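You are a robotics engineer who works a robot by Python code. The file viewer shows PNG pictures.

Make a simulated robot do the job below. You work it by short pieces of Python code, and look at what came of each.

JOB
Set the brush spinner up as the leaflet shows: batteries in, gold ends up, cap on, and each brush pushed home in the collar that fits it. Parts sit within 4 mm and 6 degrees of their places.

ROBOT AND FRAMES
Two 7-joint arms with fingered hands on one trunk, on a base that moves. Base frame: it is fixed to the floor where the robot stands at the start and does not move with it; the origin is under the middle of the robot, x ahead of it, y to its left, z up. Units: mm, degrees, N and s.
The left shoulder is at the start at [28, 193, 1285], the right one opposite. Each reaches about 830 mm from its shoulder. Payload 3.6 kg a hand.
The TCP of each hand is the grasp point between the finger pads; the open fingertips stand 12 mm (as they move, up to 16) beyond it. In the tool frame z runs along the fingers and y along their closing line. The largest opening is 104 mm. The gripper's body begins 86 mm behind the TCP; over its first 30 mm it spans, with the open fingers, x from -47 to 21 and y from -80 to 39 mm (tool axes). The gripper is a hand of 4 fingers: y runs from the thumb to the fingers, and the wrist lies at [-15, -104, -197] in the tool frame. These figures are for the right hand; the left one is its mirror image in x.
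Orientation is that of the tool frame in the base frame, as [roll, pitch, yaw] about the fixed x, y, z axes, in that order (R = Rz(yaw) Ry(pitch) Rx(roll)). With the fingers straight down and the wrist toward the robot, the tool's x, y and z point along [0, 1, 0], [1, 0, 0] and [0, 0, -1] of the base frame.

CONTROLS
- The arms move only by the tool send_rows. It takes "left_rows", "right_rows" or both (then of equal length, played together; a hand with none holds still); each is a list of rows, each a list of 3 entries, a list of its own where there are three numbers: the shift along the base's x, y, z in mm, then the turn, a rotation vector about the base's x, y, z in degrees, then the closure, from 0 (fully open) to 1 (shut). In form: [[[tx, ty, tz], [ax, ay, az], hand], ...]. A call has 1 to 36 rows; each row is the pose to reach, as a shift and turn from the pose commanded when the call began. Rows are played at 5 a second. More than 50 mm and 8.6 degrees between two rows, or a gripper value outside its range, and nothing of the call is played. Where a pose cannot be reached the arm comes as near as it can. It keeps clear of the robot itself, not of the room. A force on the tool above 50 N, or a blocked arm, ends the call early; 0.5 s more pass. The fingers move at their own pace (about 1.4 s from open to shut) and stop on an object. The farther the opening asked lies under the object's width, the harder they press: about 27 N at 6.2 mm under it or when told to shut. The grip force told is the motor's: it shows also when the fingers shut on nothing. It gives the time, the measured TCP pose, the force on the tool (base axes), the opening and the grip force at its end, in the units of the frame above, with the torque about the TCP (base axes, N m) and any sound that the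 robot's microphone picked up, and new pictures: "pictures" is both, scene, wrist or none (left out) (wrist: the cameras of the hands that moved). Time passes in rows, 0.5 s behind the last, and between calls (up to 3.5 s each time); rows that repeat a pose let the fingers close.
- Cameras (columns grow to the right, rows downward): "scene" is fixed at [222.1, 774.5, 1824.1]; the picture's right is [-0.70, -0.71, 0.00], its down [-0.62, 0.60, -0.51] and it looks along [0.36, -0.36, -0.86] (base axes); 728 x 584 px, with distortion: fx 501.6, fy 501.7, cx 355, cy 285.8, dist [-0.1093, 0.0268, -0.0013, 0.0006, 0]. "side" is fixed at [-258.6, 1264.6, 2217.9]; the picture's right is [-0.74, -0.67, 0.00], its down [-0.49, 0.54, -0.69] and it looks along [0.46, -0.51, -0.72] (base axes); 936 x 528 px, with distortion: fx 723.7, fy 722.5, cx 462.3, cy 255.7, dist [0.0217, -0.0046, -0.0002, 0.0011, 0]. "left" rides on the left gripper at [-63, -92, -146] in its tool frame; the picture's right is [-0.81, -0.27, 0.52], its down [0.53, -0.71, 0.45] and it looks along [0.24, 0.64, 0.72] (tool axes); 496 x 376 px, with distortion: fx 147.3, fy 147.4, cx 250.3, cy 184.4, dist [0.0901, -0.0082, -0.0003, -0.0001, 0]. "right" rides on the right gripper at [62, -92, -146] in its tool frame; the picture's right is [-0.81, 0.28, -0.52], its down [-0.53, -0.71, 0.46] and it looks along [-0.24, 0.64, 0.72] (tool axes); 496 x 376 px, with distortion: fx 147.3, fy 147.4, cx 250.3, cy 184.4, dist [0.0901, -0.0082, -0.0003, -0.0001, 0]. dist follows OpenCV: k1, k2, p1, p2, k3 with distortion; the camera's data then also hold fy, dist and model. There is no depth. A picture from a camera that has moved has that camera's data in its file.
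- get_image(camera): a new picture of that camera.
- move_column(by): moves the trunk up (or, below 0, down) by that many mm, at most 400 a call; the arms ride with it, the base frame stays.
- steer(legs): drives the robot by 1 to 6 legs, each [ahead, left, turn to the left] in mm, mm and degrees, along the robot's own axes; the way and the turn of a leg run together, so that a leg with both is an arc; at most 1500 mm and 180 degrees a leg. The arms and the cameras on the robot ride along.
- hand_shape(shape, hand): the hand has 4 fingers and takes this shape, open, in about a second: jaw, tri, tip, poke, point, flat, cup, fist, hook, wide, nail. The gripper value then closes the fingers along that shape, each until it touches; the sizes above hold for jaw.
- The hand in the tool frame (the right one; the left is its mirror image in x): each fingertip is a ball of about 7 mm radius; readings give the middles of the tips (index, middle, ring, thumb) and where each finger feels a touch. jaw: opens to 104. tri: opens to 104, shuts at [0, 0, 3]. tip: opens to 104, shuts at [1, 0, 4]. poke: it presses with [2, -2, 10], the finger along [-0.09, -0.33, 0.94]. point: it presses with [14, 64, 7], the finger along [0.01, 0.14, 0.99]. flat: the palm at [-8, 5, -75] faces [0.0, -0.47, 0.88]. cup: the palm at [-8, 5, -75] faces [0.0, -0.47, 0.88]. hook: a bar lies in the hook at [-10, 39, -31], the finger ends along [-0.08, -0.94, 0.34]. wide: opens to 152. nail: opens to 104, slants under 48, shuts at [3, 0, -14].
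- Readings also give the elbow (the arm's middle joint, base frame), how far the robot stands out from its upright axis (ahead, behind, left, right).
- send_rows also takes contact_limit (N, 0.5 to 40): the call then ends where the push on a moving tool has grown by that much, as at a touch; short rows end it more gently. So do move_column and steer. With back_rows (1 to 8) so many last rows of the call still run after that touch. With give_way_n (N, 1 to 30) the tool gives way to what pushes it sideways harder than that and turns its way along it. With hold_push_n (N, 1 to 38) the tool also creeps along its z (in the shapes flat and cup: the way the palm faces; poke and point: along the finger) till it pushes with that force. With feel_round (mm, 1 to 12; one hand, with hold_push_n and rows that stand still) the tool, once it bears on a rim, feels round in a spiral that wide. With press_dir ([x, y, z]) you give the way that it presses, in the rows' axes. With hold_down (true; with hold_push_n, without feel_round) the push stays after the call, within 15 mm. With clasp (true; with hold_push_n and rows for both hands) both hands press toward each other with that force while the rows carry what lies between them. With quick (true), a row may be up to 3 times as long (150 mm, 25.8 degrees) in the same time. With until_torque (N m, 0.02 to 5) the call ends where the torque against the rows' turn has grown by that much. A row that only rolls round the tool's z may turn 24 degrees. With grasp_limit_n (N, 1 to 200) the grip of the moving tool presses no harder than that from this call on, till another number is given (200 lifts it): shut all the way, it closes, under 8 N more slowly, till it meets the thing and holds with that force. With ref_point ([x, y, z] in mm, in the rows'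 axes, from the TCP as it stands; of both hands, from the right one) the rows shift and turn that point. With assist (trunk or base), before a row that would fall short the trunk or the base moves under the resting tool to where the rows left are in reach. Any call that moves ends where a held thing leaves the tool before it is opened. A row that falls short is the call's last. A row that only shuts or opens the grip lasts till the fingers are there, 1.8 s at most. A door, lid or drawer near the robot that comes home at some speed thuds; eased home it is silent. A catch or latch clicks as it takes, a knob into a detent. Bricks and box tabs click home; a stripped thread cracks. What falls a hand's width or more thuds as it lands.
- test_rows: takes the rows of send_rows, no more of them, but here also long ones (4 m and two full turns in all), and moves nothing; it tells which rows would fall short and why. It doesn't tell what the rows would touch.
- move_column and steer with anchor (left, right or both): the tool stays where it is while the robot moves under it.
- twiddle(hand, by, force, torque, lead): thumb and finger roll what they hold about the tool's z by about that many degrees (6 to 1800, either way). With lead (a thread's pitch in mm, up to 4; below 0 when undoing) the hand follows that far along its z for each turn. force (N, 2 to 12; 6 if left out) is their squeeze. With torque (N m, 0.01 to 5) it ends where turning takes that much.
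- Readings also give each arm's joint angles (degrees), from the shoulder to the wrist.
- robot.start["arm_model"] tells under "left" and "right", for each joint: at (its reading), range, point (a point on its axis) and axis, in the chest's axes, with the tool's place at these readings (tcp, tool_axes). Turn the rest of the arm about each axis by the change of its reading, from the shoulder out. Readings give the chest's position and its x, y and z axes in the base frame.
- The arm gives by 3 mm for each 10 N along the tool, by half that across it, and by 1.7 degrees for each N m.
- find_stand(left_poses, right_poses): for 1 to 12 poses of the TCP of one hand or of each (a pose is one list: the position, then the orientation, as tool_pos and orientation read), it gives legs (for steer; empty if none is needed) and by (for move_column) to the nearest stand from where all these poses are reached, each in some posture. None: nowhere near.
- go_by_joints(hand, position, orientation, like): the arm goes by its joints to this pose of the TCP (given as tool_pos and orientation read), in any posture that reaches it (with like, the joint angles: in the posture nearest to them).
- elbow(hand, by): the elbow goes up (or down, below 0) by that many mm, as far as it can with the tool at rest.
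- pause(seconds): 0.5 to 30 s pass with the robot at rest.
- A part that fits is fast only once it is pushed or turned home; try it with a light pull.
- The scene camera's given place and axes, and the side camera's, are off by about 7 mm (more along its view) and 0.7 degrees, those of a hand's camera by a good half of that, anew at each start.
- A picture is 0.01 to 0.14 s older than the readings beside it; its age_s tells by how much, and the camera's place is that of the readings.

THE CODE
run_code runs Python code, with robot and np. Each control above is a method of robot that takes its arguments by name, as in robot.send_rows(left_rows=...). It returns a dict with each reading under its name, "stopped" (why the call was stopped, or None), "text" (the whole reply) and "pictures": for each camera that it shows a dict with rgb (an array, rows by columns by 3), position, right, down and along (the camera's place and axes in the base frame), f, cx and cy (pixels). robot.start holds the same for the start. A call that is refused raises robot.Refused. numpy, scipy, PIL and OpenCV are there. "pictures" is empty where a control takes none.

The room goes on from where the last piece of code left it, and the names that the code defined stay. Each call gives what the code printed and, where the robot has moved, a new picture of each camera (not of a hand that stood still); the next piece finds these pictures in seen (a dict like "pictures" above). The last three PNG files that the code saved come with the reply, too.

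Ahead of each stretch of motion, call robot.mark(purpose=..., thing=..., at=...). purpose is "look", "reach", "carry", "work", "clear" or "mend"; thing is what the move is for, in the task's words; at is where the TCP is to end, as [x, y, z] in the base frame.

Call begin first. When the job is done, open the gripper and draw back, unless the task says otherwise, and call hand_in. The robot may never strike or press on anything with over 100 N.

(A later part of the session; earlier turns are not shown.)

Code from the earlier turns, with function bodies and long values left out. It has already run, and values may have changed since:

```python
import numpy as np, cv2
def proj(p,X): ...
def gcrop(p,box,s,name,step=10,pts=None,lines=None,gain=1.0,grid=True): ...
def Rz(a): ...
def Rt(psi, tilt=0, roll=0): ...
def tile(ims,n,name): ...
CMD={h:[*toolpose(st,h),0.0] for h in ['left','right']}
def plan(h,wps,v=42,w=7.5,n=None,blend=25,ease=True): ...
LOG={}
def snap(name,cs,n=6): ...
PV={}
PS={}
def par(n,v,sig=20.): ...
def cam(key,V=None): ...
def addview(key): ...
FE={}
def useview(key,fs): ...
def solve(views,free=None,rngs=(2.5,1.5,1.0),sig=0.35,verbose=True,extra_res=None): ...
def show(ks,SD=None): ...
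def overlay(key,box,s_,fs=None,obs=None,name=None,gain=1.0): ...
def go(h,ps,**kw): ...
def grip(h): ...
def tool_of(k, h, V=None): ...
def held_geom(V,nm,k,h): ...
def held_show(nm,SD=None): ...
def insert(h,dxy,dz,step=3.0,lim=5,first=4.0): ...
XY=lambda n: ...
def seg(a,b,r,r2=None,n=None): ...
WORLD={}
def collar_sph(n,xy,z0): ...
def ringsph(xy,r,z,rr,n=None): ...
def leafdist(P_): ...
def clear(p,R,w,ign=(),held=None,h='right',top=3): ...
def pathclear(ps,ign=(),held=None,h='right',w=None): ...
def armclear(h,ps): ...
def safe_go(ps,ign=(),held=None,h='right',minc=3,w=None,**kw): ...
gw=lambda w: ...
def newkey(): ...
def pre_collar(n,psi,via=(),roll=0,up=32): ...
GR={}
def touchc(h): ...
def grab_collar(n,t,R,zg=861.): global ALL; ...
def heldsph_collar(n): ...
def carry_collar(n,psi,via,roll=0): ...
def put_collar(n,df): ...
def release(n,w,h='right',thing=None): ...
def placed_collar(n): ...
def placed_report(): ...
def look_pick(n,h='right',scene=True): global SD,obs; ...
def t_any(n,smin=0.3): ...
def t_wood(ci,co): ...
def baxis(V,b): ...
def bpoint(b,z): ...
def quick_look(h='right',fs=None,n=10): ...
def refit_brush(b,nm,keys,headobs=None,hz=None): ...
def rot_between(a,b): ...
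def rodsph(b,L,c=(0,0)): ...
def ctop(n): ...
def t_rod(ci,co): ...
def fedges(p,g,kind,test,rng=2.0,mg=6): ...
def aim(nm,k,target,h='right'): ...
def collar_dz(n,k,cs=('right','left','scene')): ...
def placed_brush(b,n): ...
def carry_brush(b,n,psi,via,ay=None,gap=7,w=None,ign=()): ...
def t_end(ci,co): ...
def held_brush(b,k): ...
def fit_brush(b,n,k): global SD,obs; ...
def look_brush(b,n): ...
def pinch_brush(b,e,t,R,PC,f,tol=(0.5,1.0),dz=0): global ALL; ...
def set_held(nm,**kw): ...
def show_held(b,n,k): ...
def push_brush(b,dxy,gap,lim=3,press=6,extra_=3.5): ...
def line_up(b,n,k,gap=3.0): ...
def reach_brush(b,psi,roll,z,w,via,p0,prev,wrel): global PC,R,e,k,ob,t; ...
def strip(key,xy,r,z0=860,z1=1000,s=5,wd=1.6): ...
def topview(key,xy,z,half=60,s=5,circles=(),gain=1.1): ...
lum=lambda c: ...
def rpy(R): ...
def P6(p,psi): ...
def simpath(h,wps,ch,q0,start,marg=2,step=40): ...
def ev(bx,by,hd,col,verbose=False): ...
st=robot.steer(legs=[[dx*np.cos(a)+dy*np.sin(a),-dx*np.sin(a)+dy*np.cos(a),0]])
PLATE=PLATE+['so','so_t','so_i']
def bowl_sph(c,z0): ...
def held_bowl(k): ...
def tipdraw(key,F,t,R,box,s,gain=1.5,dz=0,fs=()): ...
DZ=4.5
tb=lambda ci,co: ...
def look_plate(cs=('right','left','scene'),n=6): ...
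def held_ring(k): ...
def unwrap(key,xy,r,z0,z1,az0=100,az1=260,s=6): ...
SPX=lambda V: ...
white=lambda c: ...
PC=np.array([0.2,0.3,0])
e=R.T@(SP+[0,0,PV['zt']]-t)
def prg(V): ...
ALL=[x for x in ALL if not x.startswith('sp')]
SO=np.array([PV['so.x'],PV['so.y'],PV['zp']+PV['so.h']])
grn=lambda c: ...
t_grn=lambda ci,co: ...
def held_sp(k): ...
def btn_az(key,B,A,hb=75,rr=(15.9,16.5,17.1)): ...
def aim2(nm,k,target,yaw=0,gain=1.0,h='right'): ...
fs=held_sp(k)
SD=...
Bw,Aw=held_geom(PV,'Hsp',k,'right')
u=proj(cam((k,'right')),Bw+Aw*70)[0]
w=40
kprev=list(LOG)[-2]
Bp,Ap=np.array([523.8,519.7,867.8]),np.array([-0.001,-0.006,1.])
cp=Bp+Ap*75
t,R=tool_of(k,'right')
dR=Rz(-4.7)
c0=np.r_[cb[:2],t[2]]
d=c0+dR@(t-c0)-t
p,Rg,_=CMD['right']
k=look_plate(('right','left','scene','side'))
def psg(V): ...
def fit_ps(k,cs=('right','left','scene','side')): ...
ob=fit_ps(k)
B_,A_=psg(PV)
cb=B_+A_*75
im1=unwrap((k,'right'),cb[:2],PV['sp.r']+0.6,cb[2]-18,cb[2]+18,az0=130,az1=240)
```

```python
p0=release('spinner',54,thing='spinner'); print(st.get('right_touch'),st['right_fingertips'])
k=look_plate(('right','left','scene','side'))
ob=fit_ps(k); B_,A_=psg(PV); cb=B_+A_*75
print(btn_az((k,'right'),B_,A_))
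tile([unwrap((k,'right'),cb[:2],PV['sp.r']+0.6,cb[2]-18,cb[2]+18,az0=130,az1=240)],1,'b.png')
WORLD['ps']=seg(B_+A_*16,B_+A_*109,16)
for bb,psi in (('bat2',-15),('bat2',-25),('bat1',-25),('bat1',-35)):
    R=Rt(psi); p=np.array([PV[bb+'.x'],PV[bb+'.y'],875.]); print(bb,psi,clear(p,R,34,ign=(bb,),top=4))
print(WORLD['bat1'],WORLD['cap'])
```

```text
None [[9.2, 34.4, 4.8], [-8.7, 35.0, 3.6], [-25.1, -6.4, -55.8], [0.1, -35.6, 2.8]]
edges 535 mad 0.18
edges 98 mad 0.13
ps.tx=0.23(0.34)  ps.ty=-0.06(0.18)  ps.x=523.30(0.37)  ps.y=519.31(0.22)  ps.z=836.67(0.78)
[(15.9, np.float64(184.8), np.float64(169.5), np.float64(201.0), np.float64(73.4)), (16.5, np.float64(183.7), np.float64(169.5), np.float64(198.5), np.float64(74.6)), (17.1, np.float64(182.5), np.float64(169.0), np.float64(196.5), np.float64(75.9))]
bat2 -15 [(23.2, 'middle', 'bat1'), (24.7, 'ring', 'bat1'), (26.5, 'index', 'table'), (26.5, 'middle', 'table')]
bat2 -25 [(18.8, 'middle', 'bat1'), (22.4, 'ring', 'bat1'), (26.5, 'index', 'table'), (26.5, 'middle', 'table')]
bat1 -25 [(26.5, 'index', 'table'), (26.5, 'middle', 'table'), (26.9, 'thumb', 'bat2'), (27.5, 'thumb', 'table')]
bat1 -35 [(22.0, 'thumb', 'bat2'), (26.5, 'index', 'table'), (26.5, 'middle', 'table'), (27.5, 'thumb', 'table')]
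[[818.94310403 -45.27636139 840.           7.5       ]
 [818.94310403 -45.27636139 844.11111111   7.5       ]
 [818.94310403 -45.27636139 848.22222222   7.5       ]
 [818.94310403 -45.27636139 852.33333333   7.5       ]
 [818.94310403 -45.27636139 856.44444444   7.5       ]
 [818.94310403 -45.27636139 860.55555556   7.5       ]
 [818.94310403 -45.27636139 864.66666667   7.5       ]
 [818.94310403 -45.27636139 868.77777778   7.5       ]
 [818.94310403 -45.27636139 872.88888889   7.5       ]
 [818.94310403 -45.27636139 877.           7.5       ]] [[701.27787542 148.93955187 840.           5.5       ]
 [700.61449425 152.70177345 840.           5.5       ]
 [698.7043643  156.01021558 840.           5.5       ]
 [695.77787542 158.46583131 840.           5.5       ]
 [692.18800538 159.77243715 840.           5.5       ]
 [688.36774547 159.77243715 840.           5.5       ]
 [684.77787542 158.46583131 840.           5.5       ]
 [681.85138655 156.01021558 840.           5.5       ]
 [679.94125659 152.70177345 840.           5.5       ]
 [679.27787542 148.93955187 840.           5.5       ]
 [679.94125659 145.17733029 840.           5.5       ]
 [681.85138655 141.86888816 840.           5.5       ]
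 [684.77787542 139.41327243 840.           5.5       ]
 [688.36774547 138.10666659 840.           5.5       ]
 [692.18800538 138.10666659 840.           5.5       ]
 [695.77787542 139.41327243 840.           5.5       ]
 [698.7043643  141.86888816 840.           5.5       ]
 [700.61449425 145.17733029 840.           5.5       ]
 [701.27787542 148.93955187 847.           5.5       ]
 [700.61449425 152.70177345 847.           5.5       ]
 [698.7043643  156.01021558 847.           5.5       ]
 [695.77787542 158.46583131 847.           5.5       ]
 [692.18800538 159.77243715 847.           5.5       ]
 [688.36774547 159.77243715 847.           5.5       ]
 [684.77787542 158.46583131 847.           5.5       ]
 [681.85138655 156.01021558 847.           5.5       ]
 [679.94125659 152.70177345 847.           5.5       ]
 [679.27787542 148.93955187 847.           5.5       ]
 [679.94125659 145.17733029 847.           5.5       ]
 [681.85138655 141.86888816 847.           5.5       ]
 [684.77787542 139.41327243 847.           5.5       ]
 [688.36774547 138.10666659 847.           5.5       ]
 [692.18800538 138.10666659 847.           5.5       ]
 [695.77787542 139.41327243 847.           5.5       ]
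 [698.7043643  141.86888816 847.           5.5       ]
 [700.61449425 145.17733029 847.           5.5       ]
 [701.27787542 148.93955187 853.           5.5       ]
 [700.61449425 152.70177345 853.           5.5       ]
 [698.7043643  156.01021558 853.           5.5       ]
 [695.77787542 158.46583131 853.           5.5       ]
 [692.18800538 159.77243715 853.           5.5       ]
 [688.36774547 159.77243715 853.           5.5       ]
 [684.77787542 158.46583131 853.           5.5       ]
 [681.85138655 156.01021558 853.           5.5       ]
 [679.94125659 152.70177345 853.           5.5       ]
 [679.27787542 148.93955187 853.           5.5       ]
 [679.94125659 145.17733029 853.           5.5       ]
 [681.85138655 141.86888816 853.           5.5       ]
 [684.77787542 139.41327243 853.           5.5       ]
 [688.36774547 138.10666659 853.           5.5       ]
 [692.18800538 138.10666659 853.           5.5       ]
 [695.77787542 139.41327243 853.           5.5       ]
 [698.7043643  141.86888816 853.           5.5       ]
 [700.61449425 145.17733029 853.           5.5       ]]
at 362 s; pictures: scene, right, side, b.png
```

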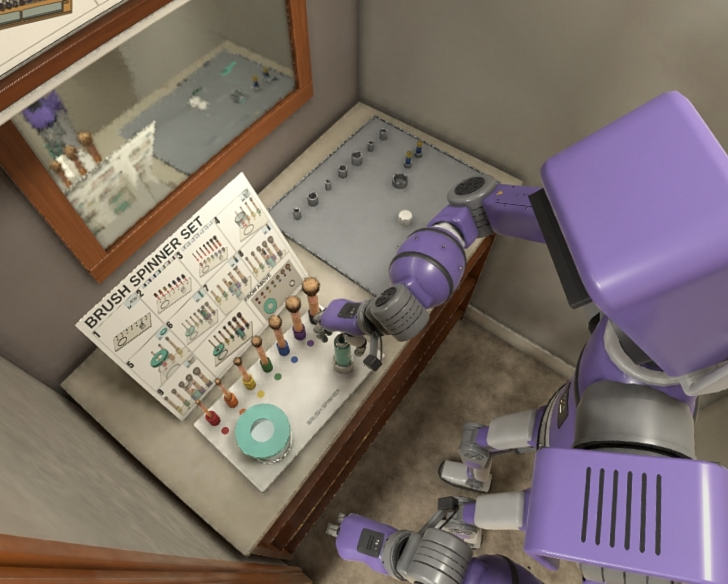

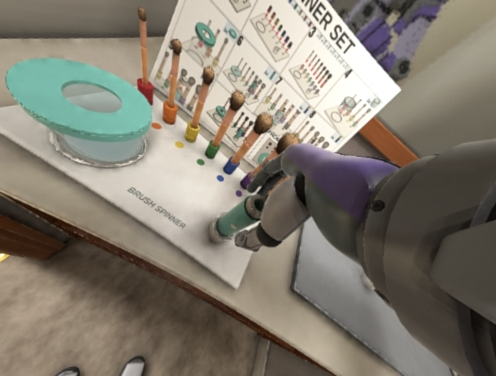

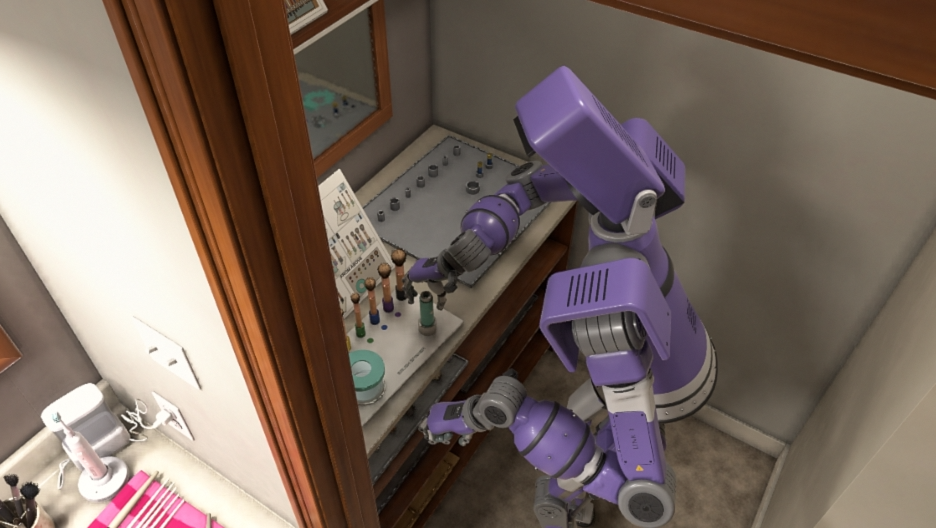

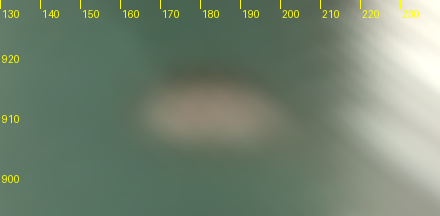

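```python
ALL=ALL+['ps','ps_n','ps_i']
WORLD['hold_sp']=np.array([[783.9+13*np.cos(a),66.9+13*np.sin(a),844,7] for a in np.arange(0,6.28,0.5)])
def reach_bat(bb,psi,p0,up,w0):
    global k,t,R,ob,e,PC
    R=Rt(psi); PC=np.array([0.3,1.2,0]); BP=np.array([PV[bb+'.x'],PV[bb+'.y'],0]); pg=BP-R@PC+[0.5,0,874.5]
    robot.mark(purpose='reach',thing='battery',at=[float(x) for x in pg])
    g=gw(34)
    ps=plan('right',[(p0+[0,0,up],None,gw(w0)),((585,380,988),Rt(8),g),(pg+[-30,45,72],R,g),(pg+[0,0,36],R,g),(pg,R,g)],v=42,blend=18); print(len(ps))
    print('own',pathclear(ps[:5],[x for x in WORLD if x!='ps']),'target',pathclear(ps[-6:],[x for x in WORLD if x!=bb]))
    safe_go(ps,ign=('ps',bb))
    k,t,R,ob=quick_look(n=6); e=R.T@(BP+[0,0,t[2]+1]-t); print(t.round(1),'battery in tool',e.round(2),st['right_fingertips'],st.get('right_touch'))
    u=proj(cam((k,'right')),BP+[0,0,865])[0]; w=36; box=(u[0]-w,u[1]-w,u[0]+w,u[1]+w)
    tile([overlay((k,'right'),box,400/w,fs=['bat1','bat2'],obs=ob,gain=1.3)],1,'a.png')
reach_bat('bat2',-18,p0,52,54)
```

```text
19
clearance [(7.6, 0, 'thumb', 'ps')]
clearance [(9.6, 5, 'middle', 'bat2'), (91.3, 0, 'middle', 'table')]
own 7.6 target 9.6
clearance [(21.7, 18, 'middle', 'bat1'), (29.9, 3, 'middle', 'p_b5'), (32.6, 0, 'middle', 'p_b2'), (79.1, 15, 'thumb', 'hold_sp')]
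arm (117, 17, 'wall') ikerr 0.0 q [ 46.  75. -57.  59.  60. -33.  50.]
right pos [811.8   4.8 874.1] psi -18.2 z [-0.001 -0.003 -1.   ] F [-0.2, 0.0, 0.2] T [0.06, -0.02, 0.04] w 33.2 gf 0.1 | stop: None
edges 6 mad 0.16
[811.    5.  873.2] battery in tool [ 0.36  1.48 -1.  ] [[9.4, 23.9, 4.2], [-7.6, 24.2, 4.1], [-25.2, -6.2, -55.0], [-0.3, -25.5, 3.6]] None
at 367 s; pictures: scene, right, side, a.png
```

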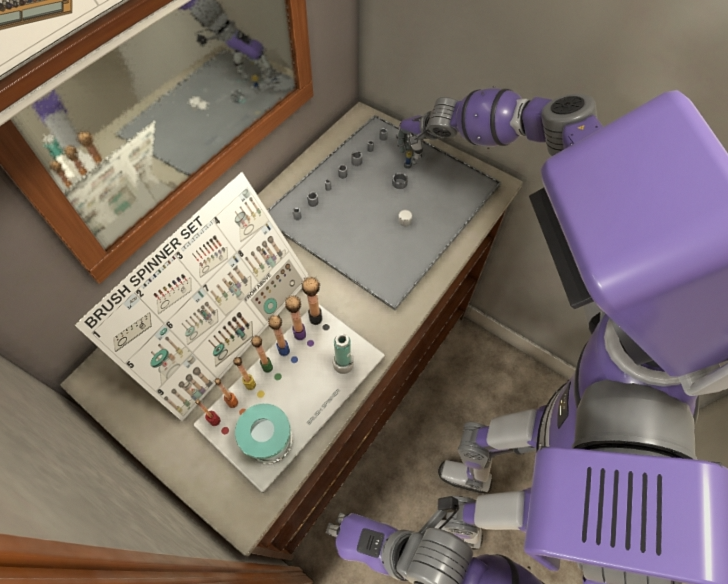

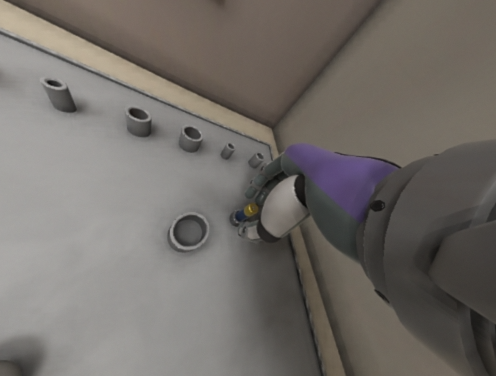

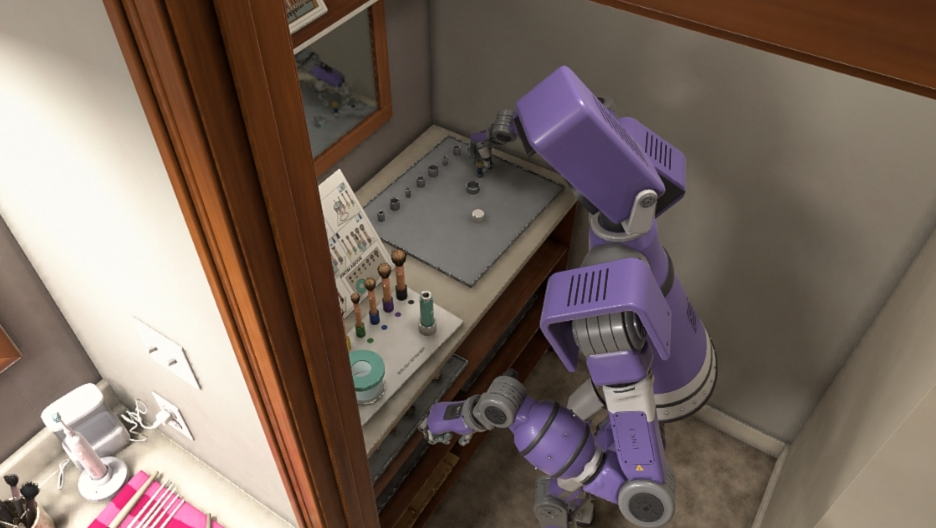

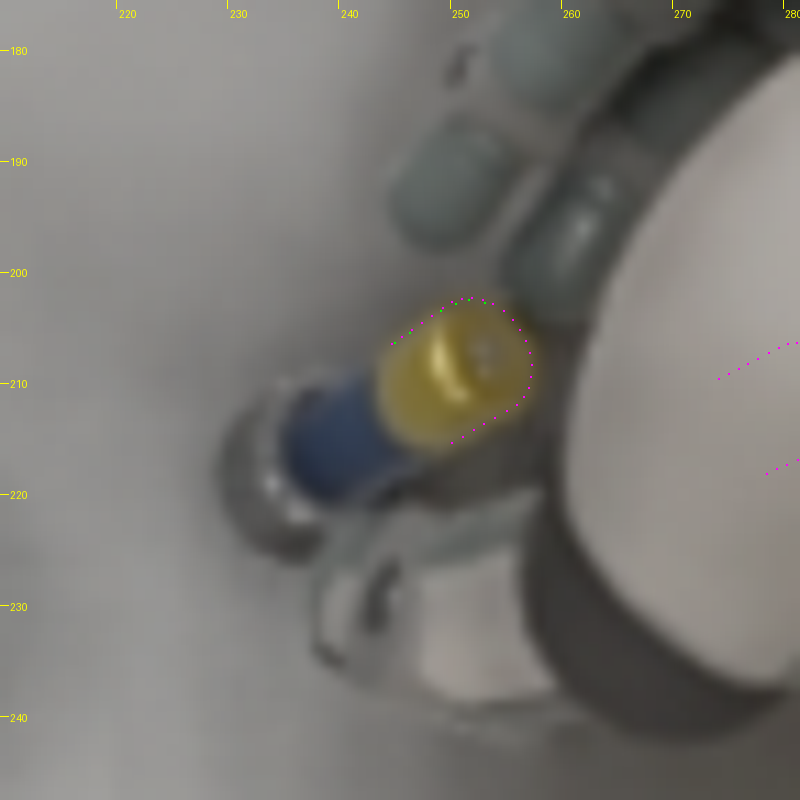

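```python
def pinch_bat(bb,dz):
    global ALL
    p,Rg,g=CMD['right']; z0=st['right_tool_pos'][2]; de=np.r_[e[:2]-PC[:2],0]; d=R@de*0.7 if np.abs(de).max()>0.9 else np.zeros(3); d[2]=dz
    go('right',[(p+d,Rg,g),(p+d,Rg,1.0)],grasp_limit_n=9); grip('right'); T=st['right_touch']
    assert T[0] is not None and T[1] is not None and T[3] is not None and T[2] is None
    ALL=[x for x in ALL if x!=bb]; WORLD.pop(bb,None)
    GR[bb]=dict(c=touchc('right'),L=t[2]+st['right_tool_pos'][2]-z0-3.3-PV['zt']-0.3,A=R.T@[0,0,1.]); print(GR[bb])
pinch_bat('bat2',-1.8)
```

```text
right pos [811.2   5.3 871.2] psi -18.2 z [-0.002 -0.005 -1.   ] F [0.5, -0.4, 0.5] T [0.02, 0.0, -0.03] w 5.5 gf 8.3 | stop: None
tips [[8.9, 6.3, 4.9], [-9.1, 10.0, 3.2], [-24.8, -7.4, -57.0], [0.3, -12.6, 3.0]] -> (array([-1.8, -0.2]), np.float64(12.6)) touch [[4.2, 3.4, 3.7], [-6.1, 5.3, 3.5], None, [-0.7, -7.1, 3.4]] -> (array([-1.8, -0.2]), np.float64(7.0))
{'c': array([-1.8, -0.2]), 'L': np.float64(33.47435115677668), 'A': array([-0.00394043, -0.00064971, -0.99999203])}
at 368 s; pictures: scene, right, side
```

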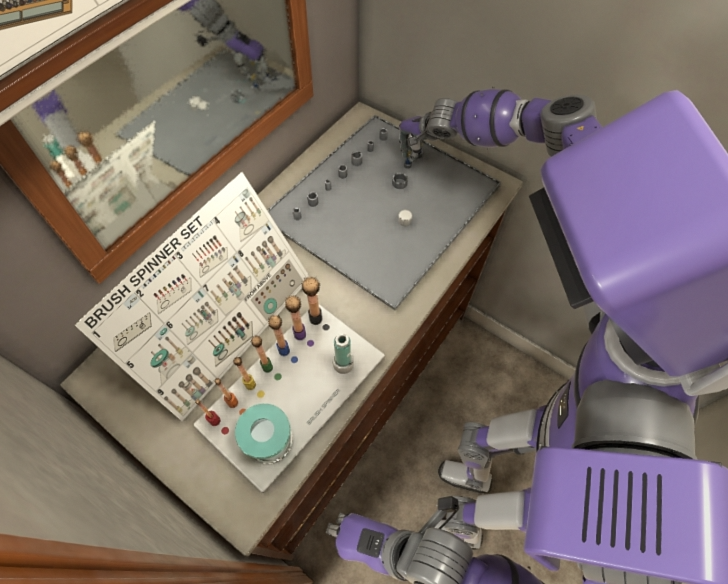

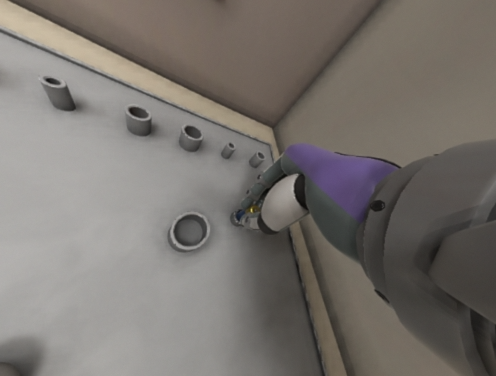

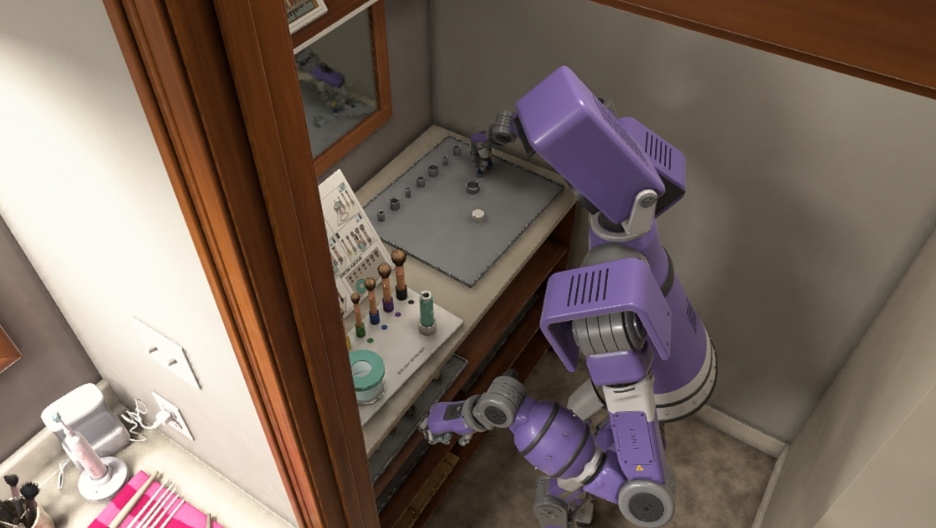

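```python
KPS=k_ps=[kk for kk in LOG if 'side' in LOG[kk]][-1]; print(KPS)
kb=newkey(); snap(kb,['scene','side','left'],n=10); addview((kb,'left'))
solve({(kb,'left'):PLATE},free=lambda x:x.startswith(kb+'.'),rngs=(2,1),verbose=False)
SD,ob=solve({(kb,'scene'):['ps','ps_n','ps_i'],(kb,'side'):['ps','ps_n','ps_i'],(kb,'left'):['ps'],(KPS,'right'):['ps','ps_n','ps_i'],(KPS,'scene'):['ps']},free=lambda x:x.startswith('ps.'),rngs=(1.5,1,1)); show(sorted(SD),SD)
def mouth(V=None):
    V=PV if V is None else V
    B,A=psg(V); return B+A*V['sp.h']
print('mouth',mouth().round(2))
blu=lambda c:(c[:,2]-c[:,0])/np.maximum(c[:,2],1)
yel=lambda c:(c[:,0]-c[:,2])/np.maximum(c[:,0],1)
def held_bat(bb,k):
    nm='H'+bb; g=lambda V:held_geom(V,nm,k,'right')
    FE[nm+k]=dict(fn=lambda V:(*g(V),V['Hbt.r'],2,V['Hbt.r'],30),kind='s',test=lambda ci,co:(blu(ci)>0.15)&(lum(co)>1.25*lum(ci)))
    FE[nm+k+'e']=dict(fn=lambda V:(*g(V),V['Hbt.r'],0,V['Hbt.r'],30),kind='b!',test=lambda ci,co:(blu(ci)>0.1)&(lum(co)>1.25*lum(ci)))
    FE[nm+k+'t']=dict(fn=lambda V:(*g(V),V['bat.r'],V['bat.h']-14,V['bat.r'],V['bat.h']),kind='st',test=lambda ci,co:(yel(ci)>0.4)&(yel(co)<0.3))
    return [nm+k,nm+k+'e',nm+k+'t']
par('Hbt.r',6.7,0.3)
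def show_bat(bb,k,fs,ob=()):
    Bw,Aw=held_geom(PV,'H'+bb,k,'right'); df=mouth()-Bw; print('end',Bw.round(2),Aw.round(3),'diff',df.round(2))
    ims=[]
    for c_,w in(('right',24),('scene',15),('side',15)):
        u=proj(cam((k,c_)),Bw+Aw*12)[0]; box=(u[0]-w,u[1]-w,u[0]+w,u[1]+w); ims.append((overlay((k,c_),box,300/w,fs=fs+['ps_n','ps_i'],obs=list(ob),gain=1.4),gcrop(cam((k,c_)),box,300/w,None,gain=1.4)))
    tile([i[0] for i in ims]+[i[1] for i in ims],3,'a.png'); return df
def look_sp(n=10):
    k=newkey(); snap(k,['right','scene','side'],n=n); fs=PLATE+['ps','ps_n','ps_i','pr','pr_h']; useview((k,'right'),fs)
    solve({(k,'right'):fs},free=lambda x:x.startswith(k+'.'),rngs=(2,1)); return k
def carry_bat(bb,psi=20,gap=10):
    nm='H'+bb; G_=GR[bb]; A=G_['A'].copy(); R0=Rt(psi); Rg=rot_between(R0@A,[0,0,1])@R0; B=np.r_[G_['c'],3.3]-A*G_['L']
    tgt=mouth()+[0,0,gap]-Rg@B; p0=CMD['right'][0]
    robot.mark(purpose='carry',thing='battery',at=[float(x) for x in tgt-[0,0,gap+28]])
    ps=plan('right',[(p0+[0,0,50],None,1),((720,170,985),Rt(0),1),((575,400,1026),Rt(14),1),(tgt+[0,-8,20],Rg,1),(tgt,Rg,1)],v=38,blend=18); print(len(ps))
    safe_go(ps,held=seg(B+A*7,np.r_[G_['c'],-3],7),w=14); grip('right')
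    k=look_sp(); c=touchc('right')
    par(nm+'.gx',c[0],0.7);par(nm+'.gy',c[1],0.7);par(nm+'.L',G_['L'],1.0);par(nm+'.ax',57.3*A[0],3);par(nm+'.ay',57.3*A[1],3)
    fs=held_bat(bb,k)
    SD,ob=solve({(k,c_):fs for c_ in('right','scene','side')},free=lambda x:x.startswith((nm+'.','Hbt.')),rngs=(2.5,1.5,1,1)); held_show(nm,SD)
    print({(kk[1],f[len(nm+k):]):len(e[0]) for kk,f,e in ob},PV['Hbt.r'])
    return k,show_bat(bb,k,fs,ob)
k,df=carry_bat('bat2')
```

```text
s78
edges 130 mad 0.13
ps.tx=0.39(0.28)  ps.ty=-0.12(0.18)  ps.x=523.31(0.36)  ps.y=519.40(0.22)  ps.z=836.32(0.62)
mouth [524.15 519.15 960.58]
20
clearance [(8.9, 19, 'held', 'ps'), (21.7, 0, 'middle', 'bat1'), (49.9, 2, 'held', 'hold_sp'), (61.5, 16, 'index', 'p_b5')]
arm (116, 0, 'wall') ikerr 0.0 q [  64.   34.  -65.  128.   25. -107.   79.]
right pos [ 522.2  521.5 1006.8] psi 19.5 z [ 0.002 -0.01  -1.   ] F [-0.2, -0.2, -0.6] T [0.0, -0.02, -0.01] w 5.4 gf 9.2 | stop: None
tips [[8.2, 6.2, 3.4], [-9.1, 10.0, 3.2], [-25.6, -3.9, -65.0], [0.2, -12.8, 2.6]] -> (array([-2.3, -0.5]), np.float64(12.5)) touch [[3.7, 2.9, 3.6], [-6.4, 6.2, 4.7], None, [-1.5, -5.5, 3.3]] -> (array([-2.5,  0.9]), np.float64(6.5))
edges 366 mad 0.14
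edges 15 mad 0.13
Hbat2.gx=-2.37(0.55)  Hbat2.gy=-0.05(0.50)  Hbat2.L=33.81(0.72)  Hbat2.ax=0.05(2.53)  Hbat2.ay=-0.34(2.53)
bottom in tool [-2.4   0.15 37.11]
{('right', 't'): 5, ('scene', 't'): 6, ('side', 't'): 4} 6.7
end [523.85 517.29 969.3 ] [-0.008  0.009  1.   ] diff [ 0.31  1.86 -8.71]
at 373 s; pictures: scene, right, side, a.png
```

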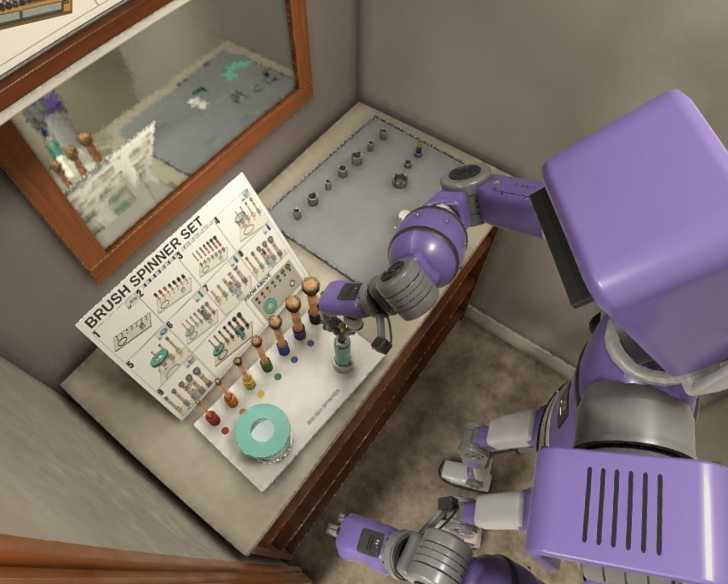

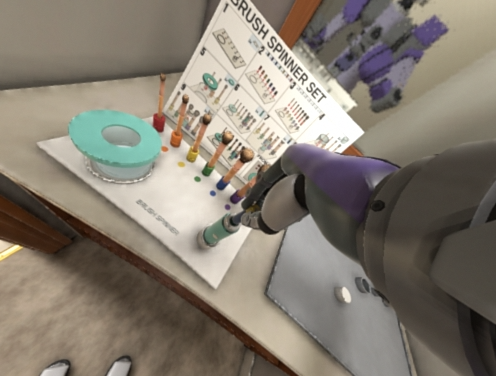

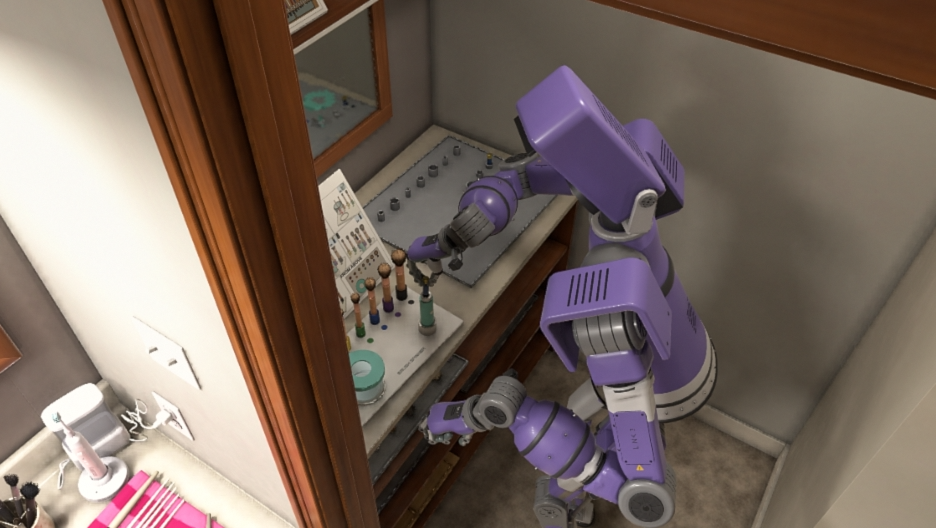

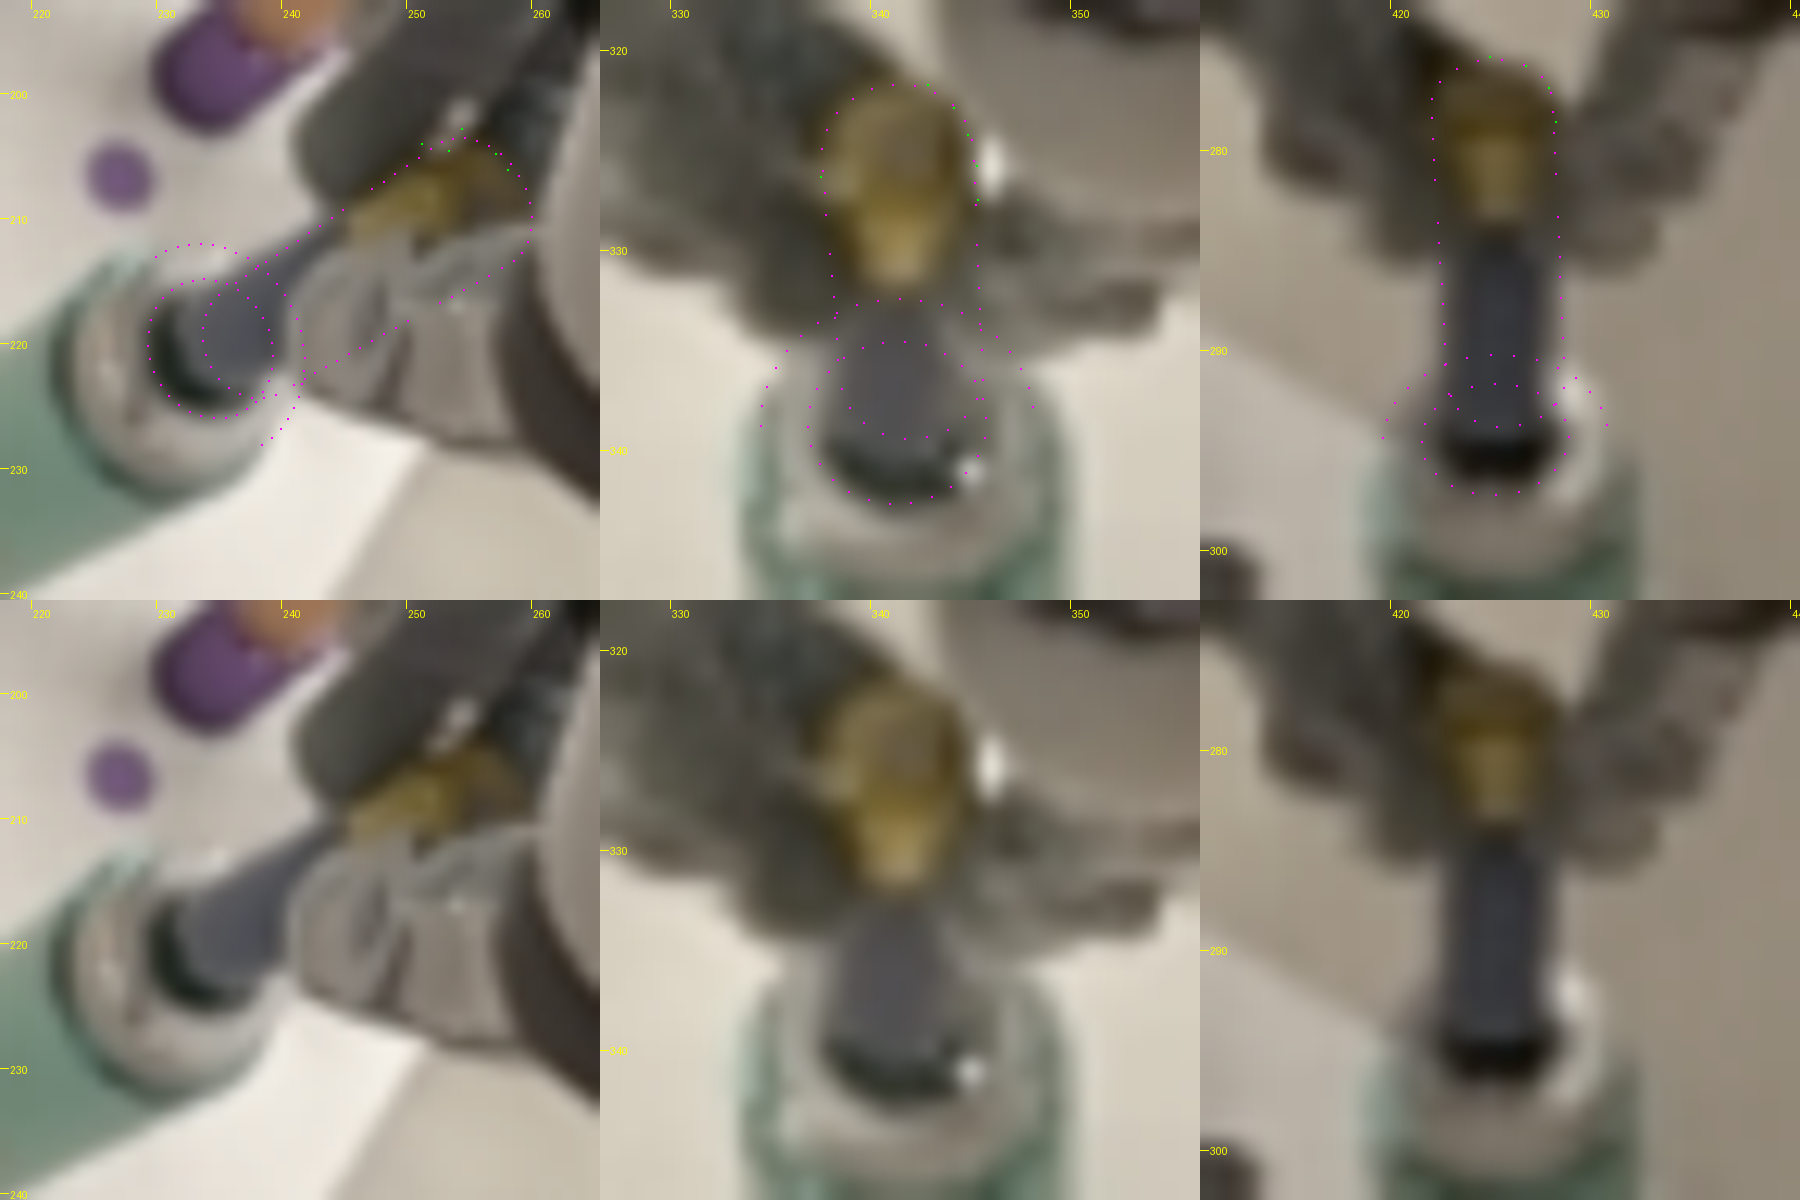

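```python
def held_bat(bb,k):
    nm='H'+bb; g=lambda V:held_geom(V,nm,k,'right')
    FE[nm+k]=dict(fn=lambda V:(*g(V),V['Hbt.r'],3,V['Hbt.r'],32),kind='s!',test=lambda ci,co:(blu(ci)>-0.02)&(lum(co)>1.35*lum(ci)))
    FE[nm+k+'e']=dict(fn=lambda V:(*g(V),V['Hbt.r'],0,V['Hbt.r'],30),kind='b!',test=lambda ci,co:(blu(ci)>0.0)&(lum(co)<0.85*lum(ci)))
    FE[nm+k+'t']=dict(fn=lambda V:(*g(V),V['bat.r'],V['Hbt.h']-14,V['bat.r'],V['Hbt.h']),kind='st',test=lambda ci,co:(yel(ci)>0.4)&(yel(co)<0.3))
    return [nm+k,nm+k+'e',nm+k+'t']
par('Hbt.h',48.5,1.2)
bb='bat2'; nm='H'+bb; fs=held_bat(bb,k); PS[nm+'.L']=(PS[nm+'.L'][0],1.5); set_held(nm,L=35.5,ay=2)
SD,ob=solve({(k,c_):fs for c_ in('right','scene','side')},free=lambda x:x.startswith((nm+'.','Hbt.')),rngs=(2,1.5,1,1)); held_show(nm,SD)
print({(kk[1],f[len(nm+k):]):len(e[0]) for kk,f,e in ob},PV['Hbt.r'],PV['Hbt.h'])
df=show_bat(bb,k,fs,ob)
```

```text
edges 68 mad 0.13
Hbat2.gx=-2.17(0.43)  Hbat2.gy=-0.11(0.35)  Hbat2.L=35.06(0.80)  Hbat2.ax=-4.21(0.96)  Hbat2.ay=0.12(0.83)
bottom in tool [ 0.4  -0.19 38.27]
{('right', ''): 18, ('right', 'e'): 14, ('right', 't'): 3, ('scene', 't'): 7, ('side', ''): 18, ('side', 'e'): 4, ('side', 't'): 4} 6.497993072791199 48.1346448818025
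end [522.59 519.8  968.11] [ 0.025 -0.058  0.998] diff [ 1.56 -0.65 -7.53]
at 373 s; pictures: a.png
```

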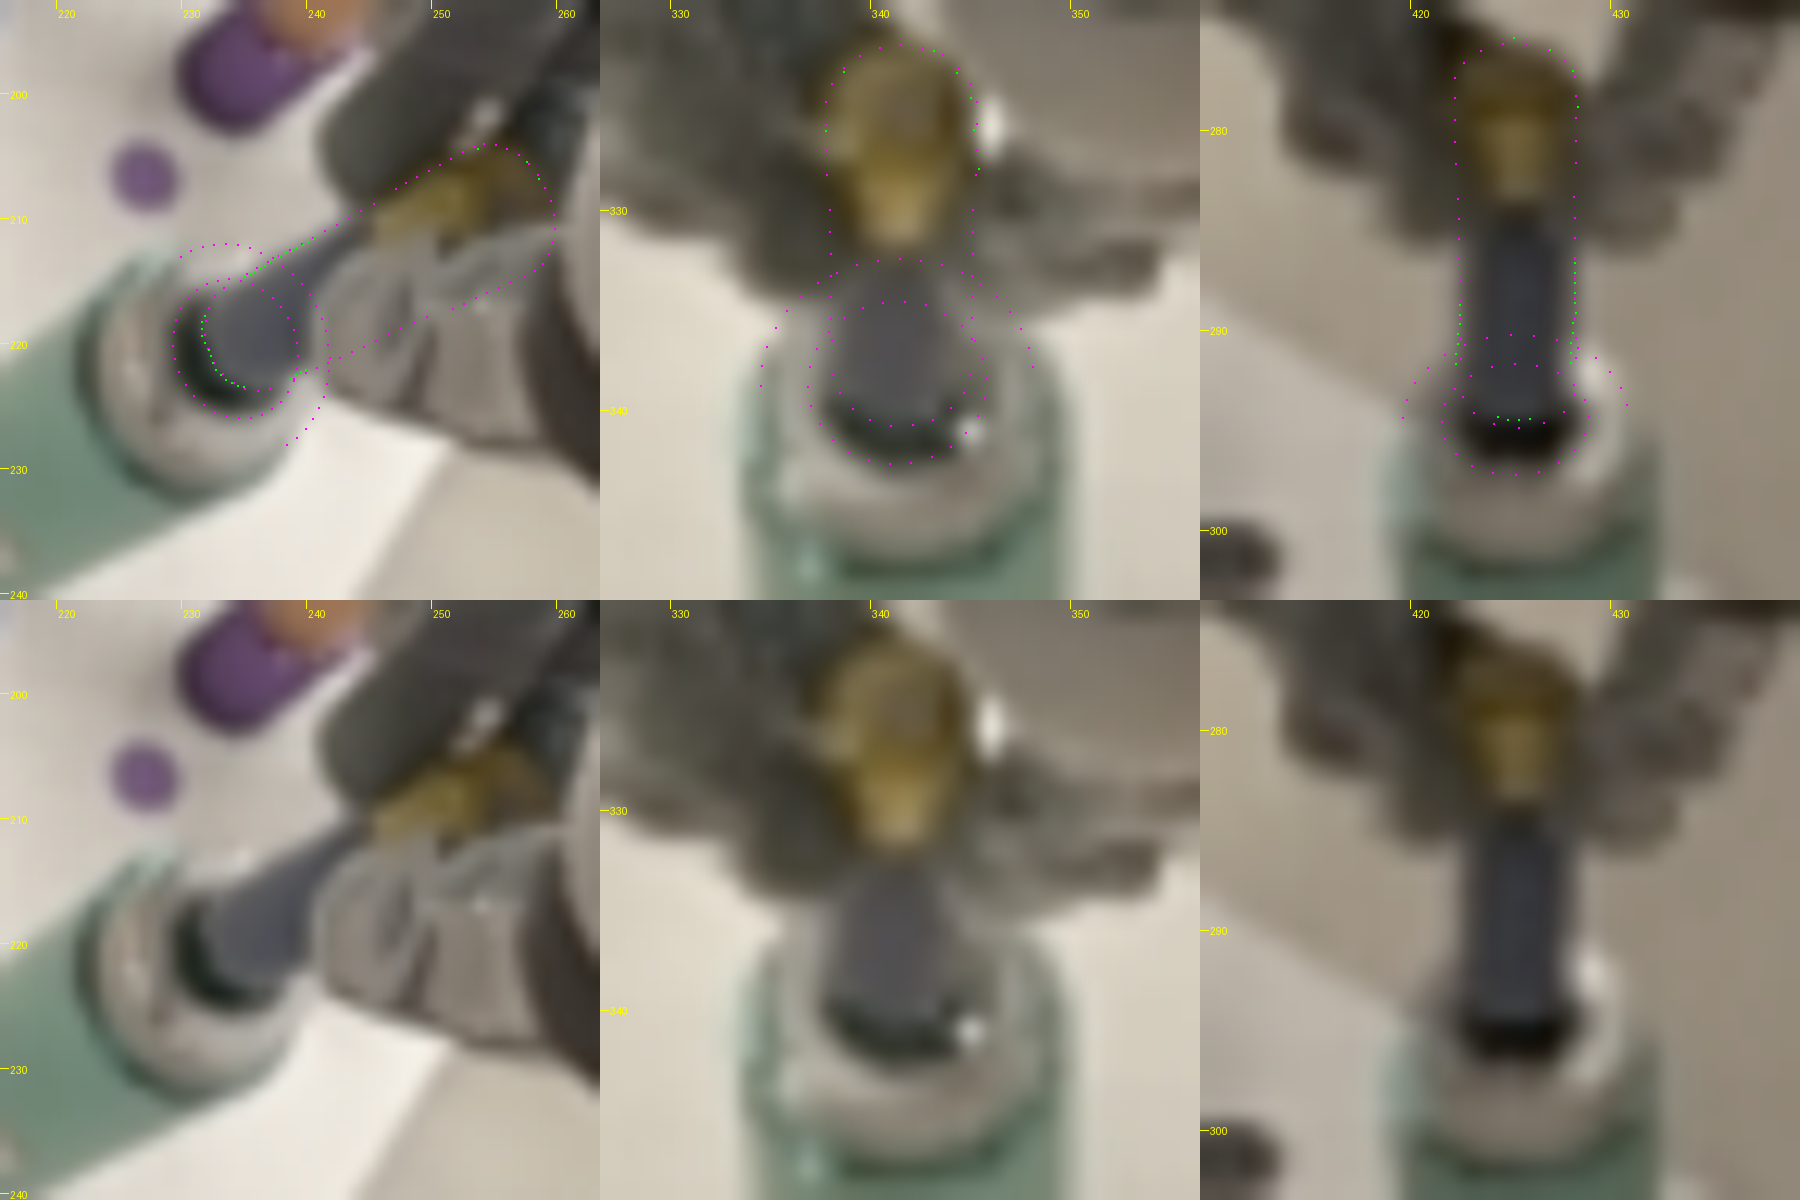

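```python
def line_bat(bb,k,gap=3.0):
    p1,R1=aim2('H'+bb,k,mouth()+[0,0,gap],gain=0.9); print(p1-CMD['right'][0])
    go('right',[(p1,R1,1.0)])
    k=look_sp(8); fs=held_bat(bb,k); return k,show_bat(bb,k,fs)
k,df=line_bat('bat2',k)
if np.hypot(*df[:2])<1.4 and df[2]<-1.2:
    z0=st['right_tool_pos'][2]
    insert('right',df[:2]*0.7,-df[2]+PV['Hbat2.L']+DZ-7.5-3,step=3,lim=2.5,first=1.5); print('heard',st.get('heard'),'depth',z0-st['right_tool_pos'][2]+df[2]); grip('right')
```

```text
[ 0.55402749  1.41540486 -4.60158883]
right pos [ 523.5  521.4 1001.6] psi 19.5 z [ 0.026 -0.059 -0.998] F [0.2, -0.7, -0.7] T [0.01, -0.03, 0.0] w 5.4 gf 9.3 | stop: None
edges 391 mad 0.13
end [524.5  519.15 964.36] [-0.    -0.008  1.   ] diff [-0.35 -0.01 -3.78]
right pos [525.1 522.7 969.1] psi 19.5 z [ 0.026 -0.059 -0.998] F [-0.4, 0.6, 0.1] T [-0.02, 0.03, -0.03] w 5.6 gf 9.0 | stop: None
went down 32.5
heard None depth 28.721554726994555
tips [[7.7, 5.9, 4.6], [-8.7, 9.0, 3.4], [-25.6, -3.9, -65.0], [0.2, -12.8, 2.6]] -> (array([-2.1, -1. ]), np.float64(12.0)) touch [[4.5, 3.7, 4.5], [-7.0, 5.6, 3.8], None, [-1.6, -6.3, 3.6]] -> (array([-1.9,  0.7]), np.float64(7.0))
at 376 s; pictures: scene, right, side, a.png
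```

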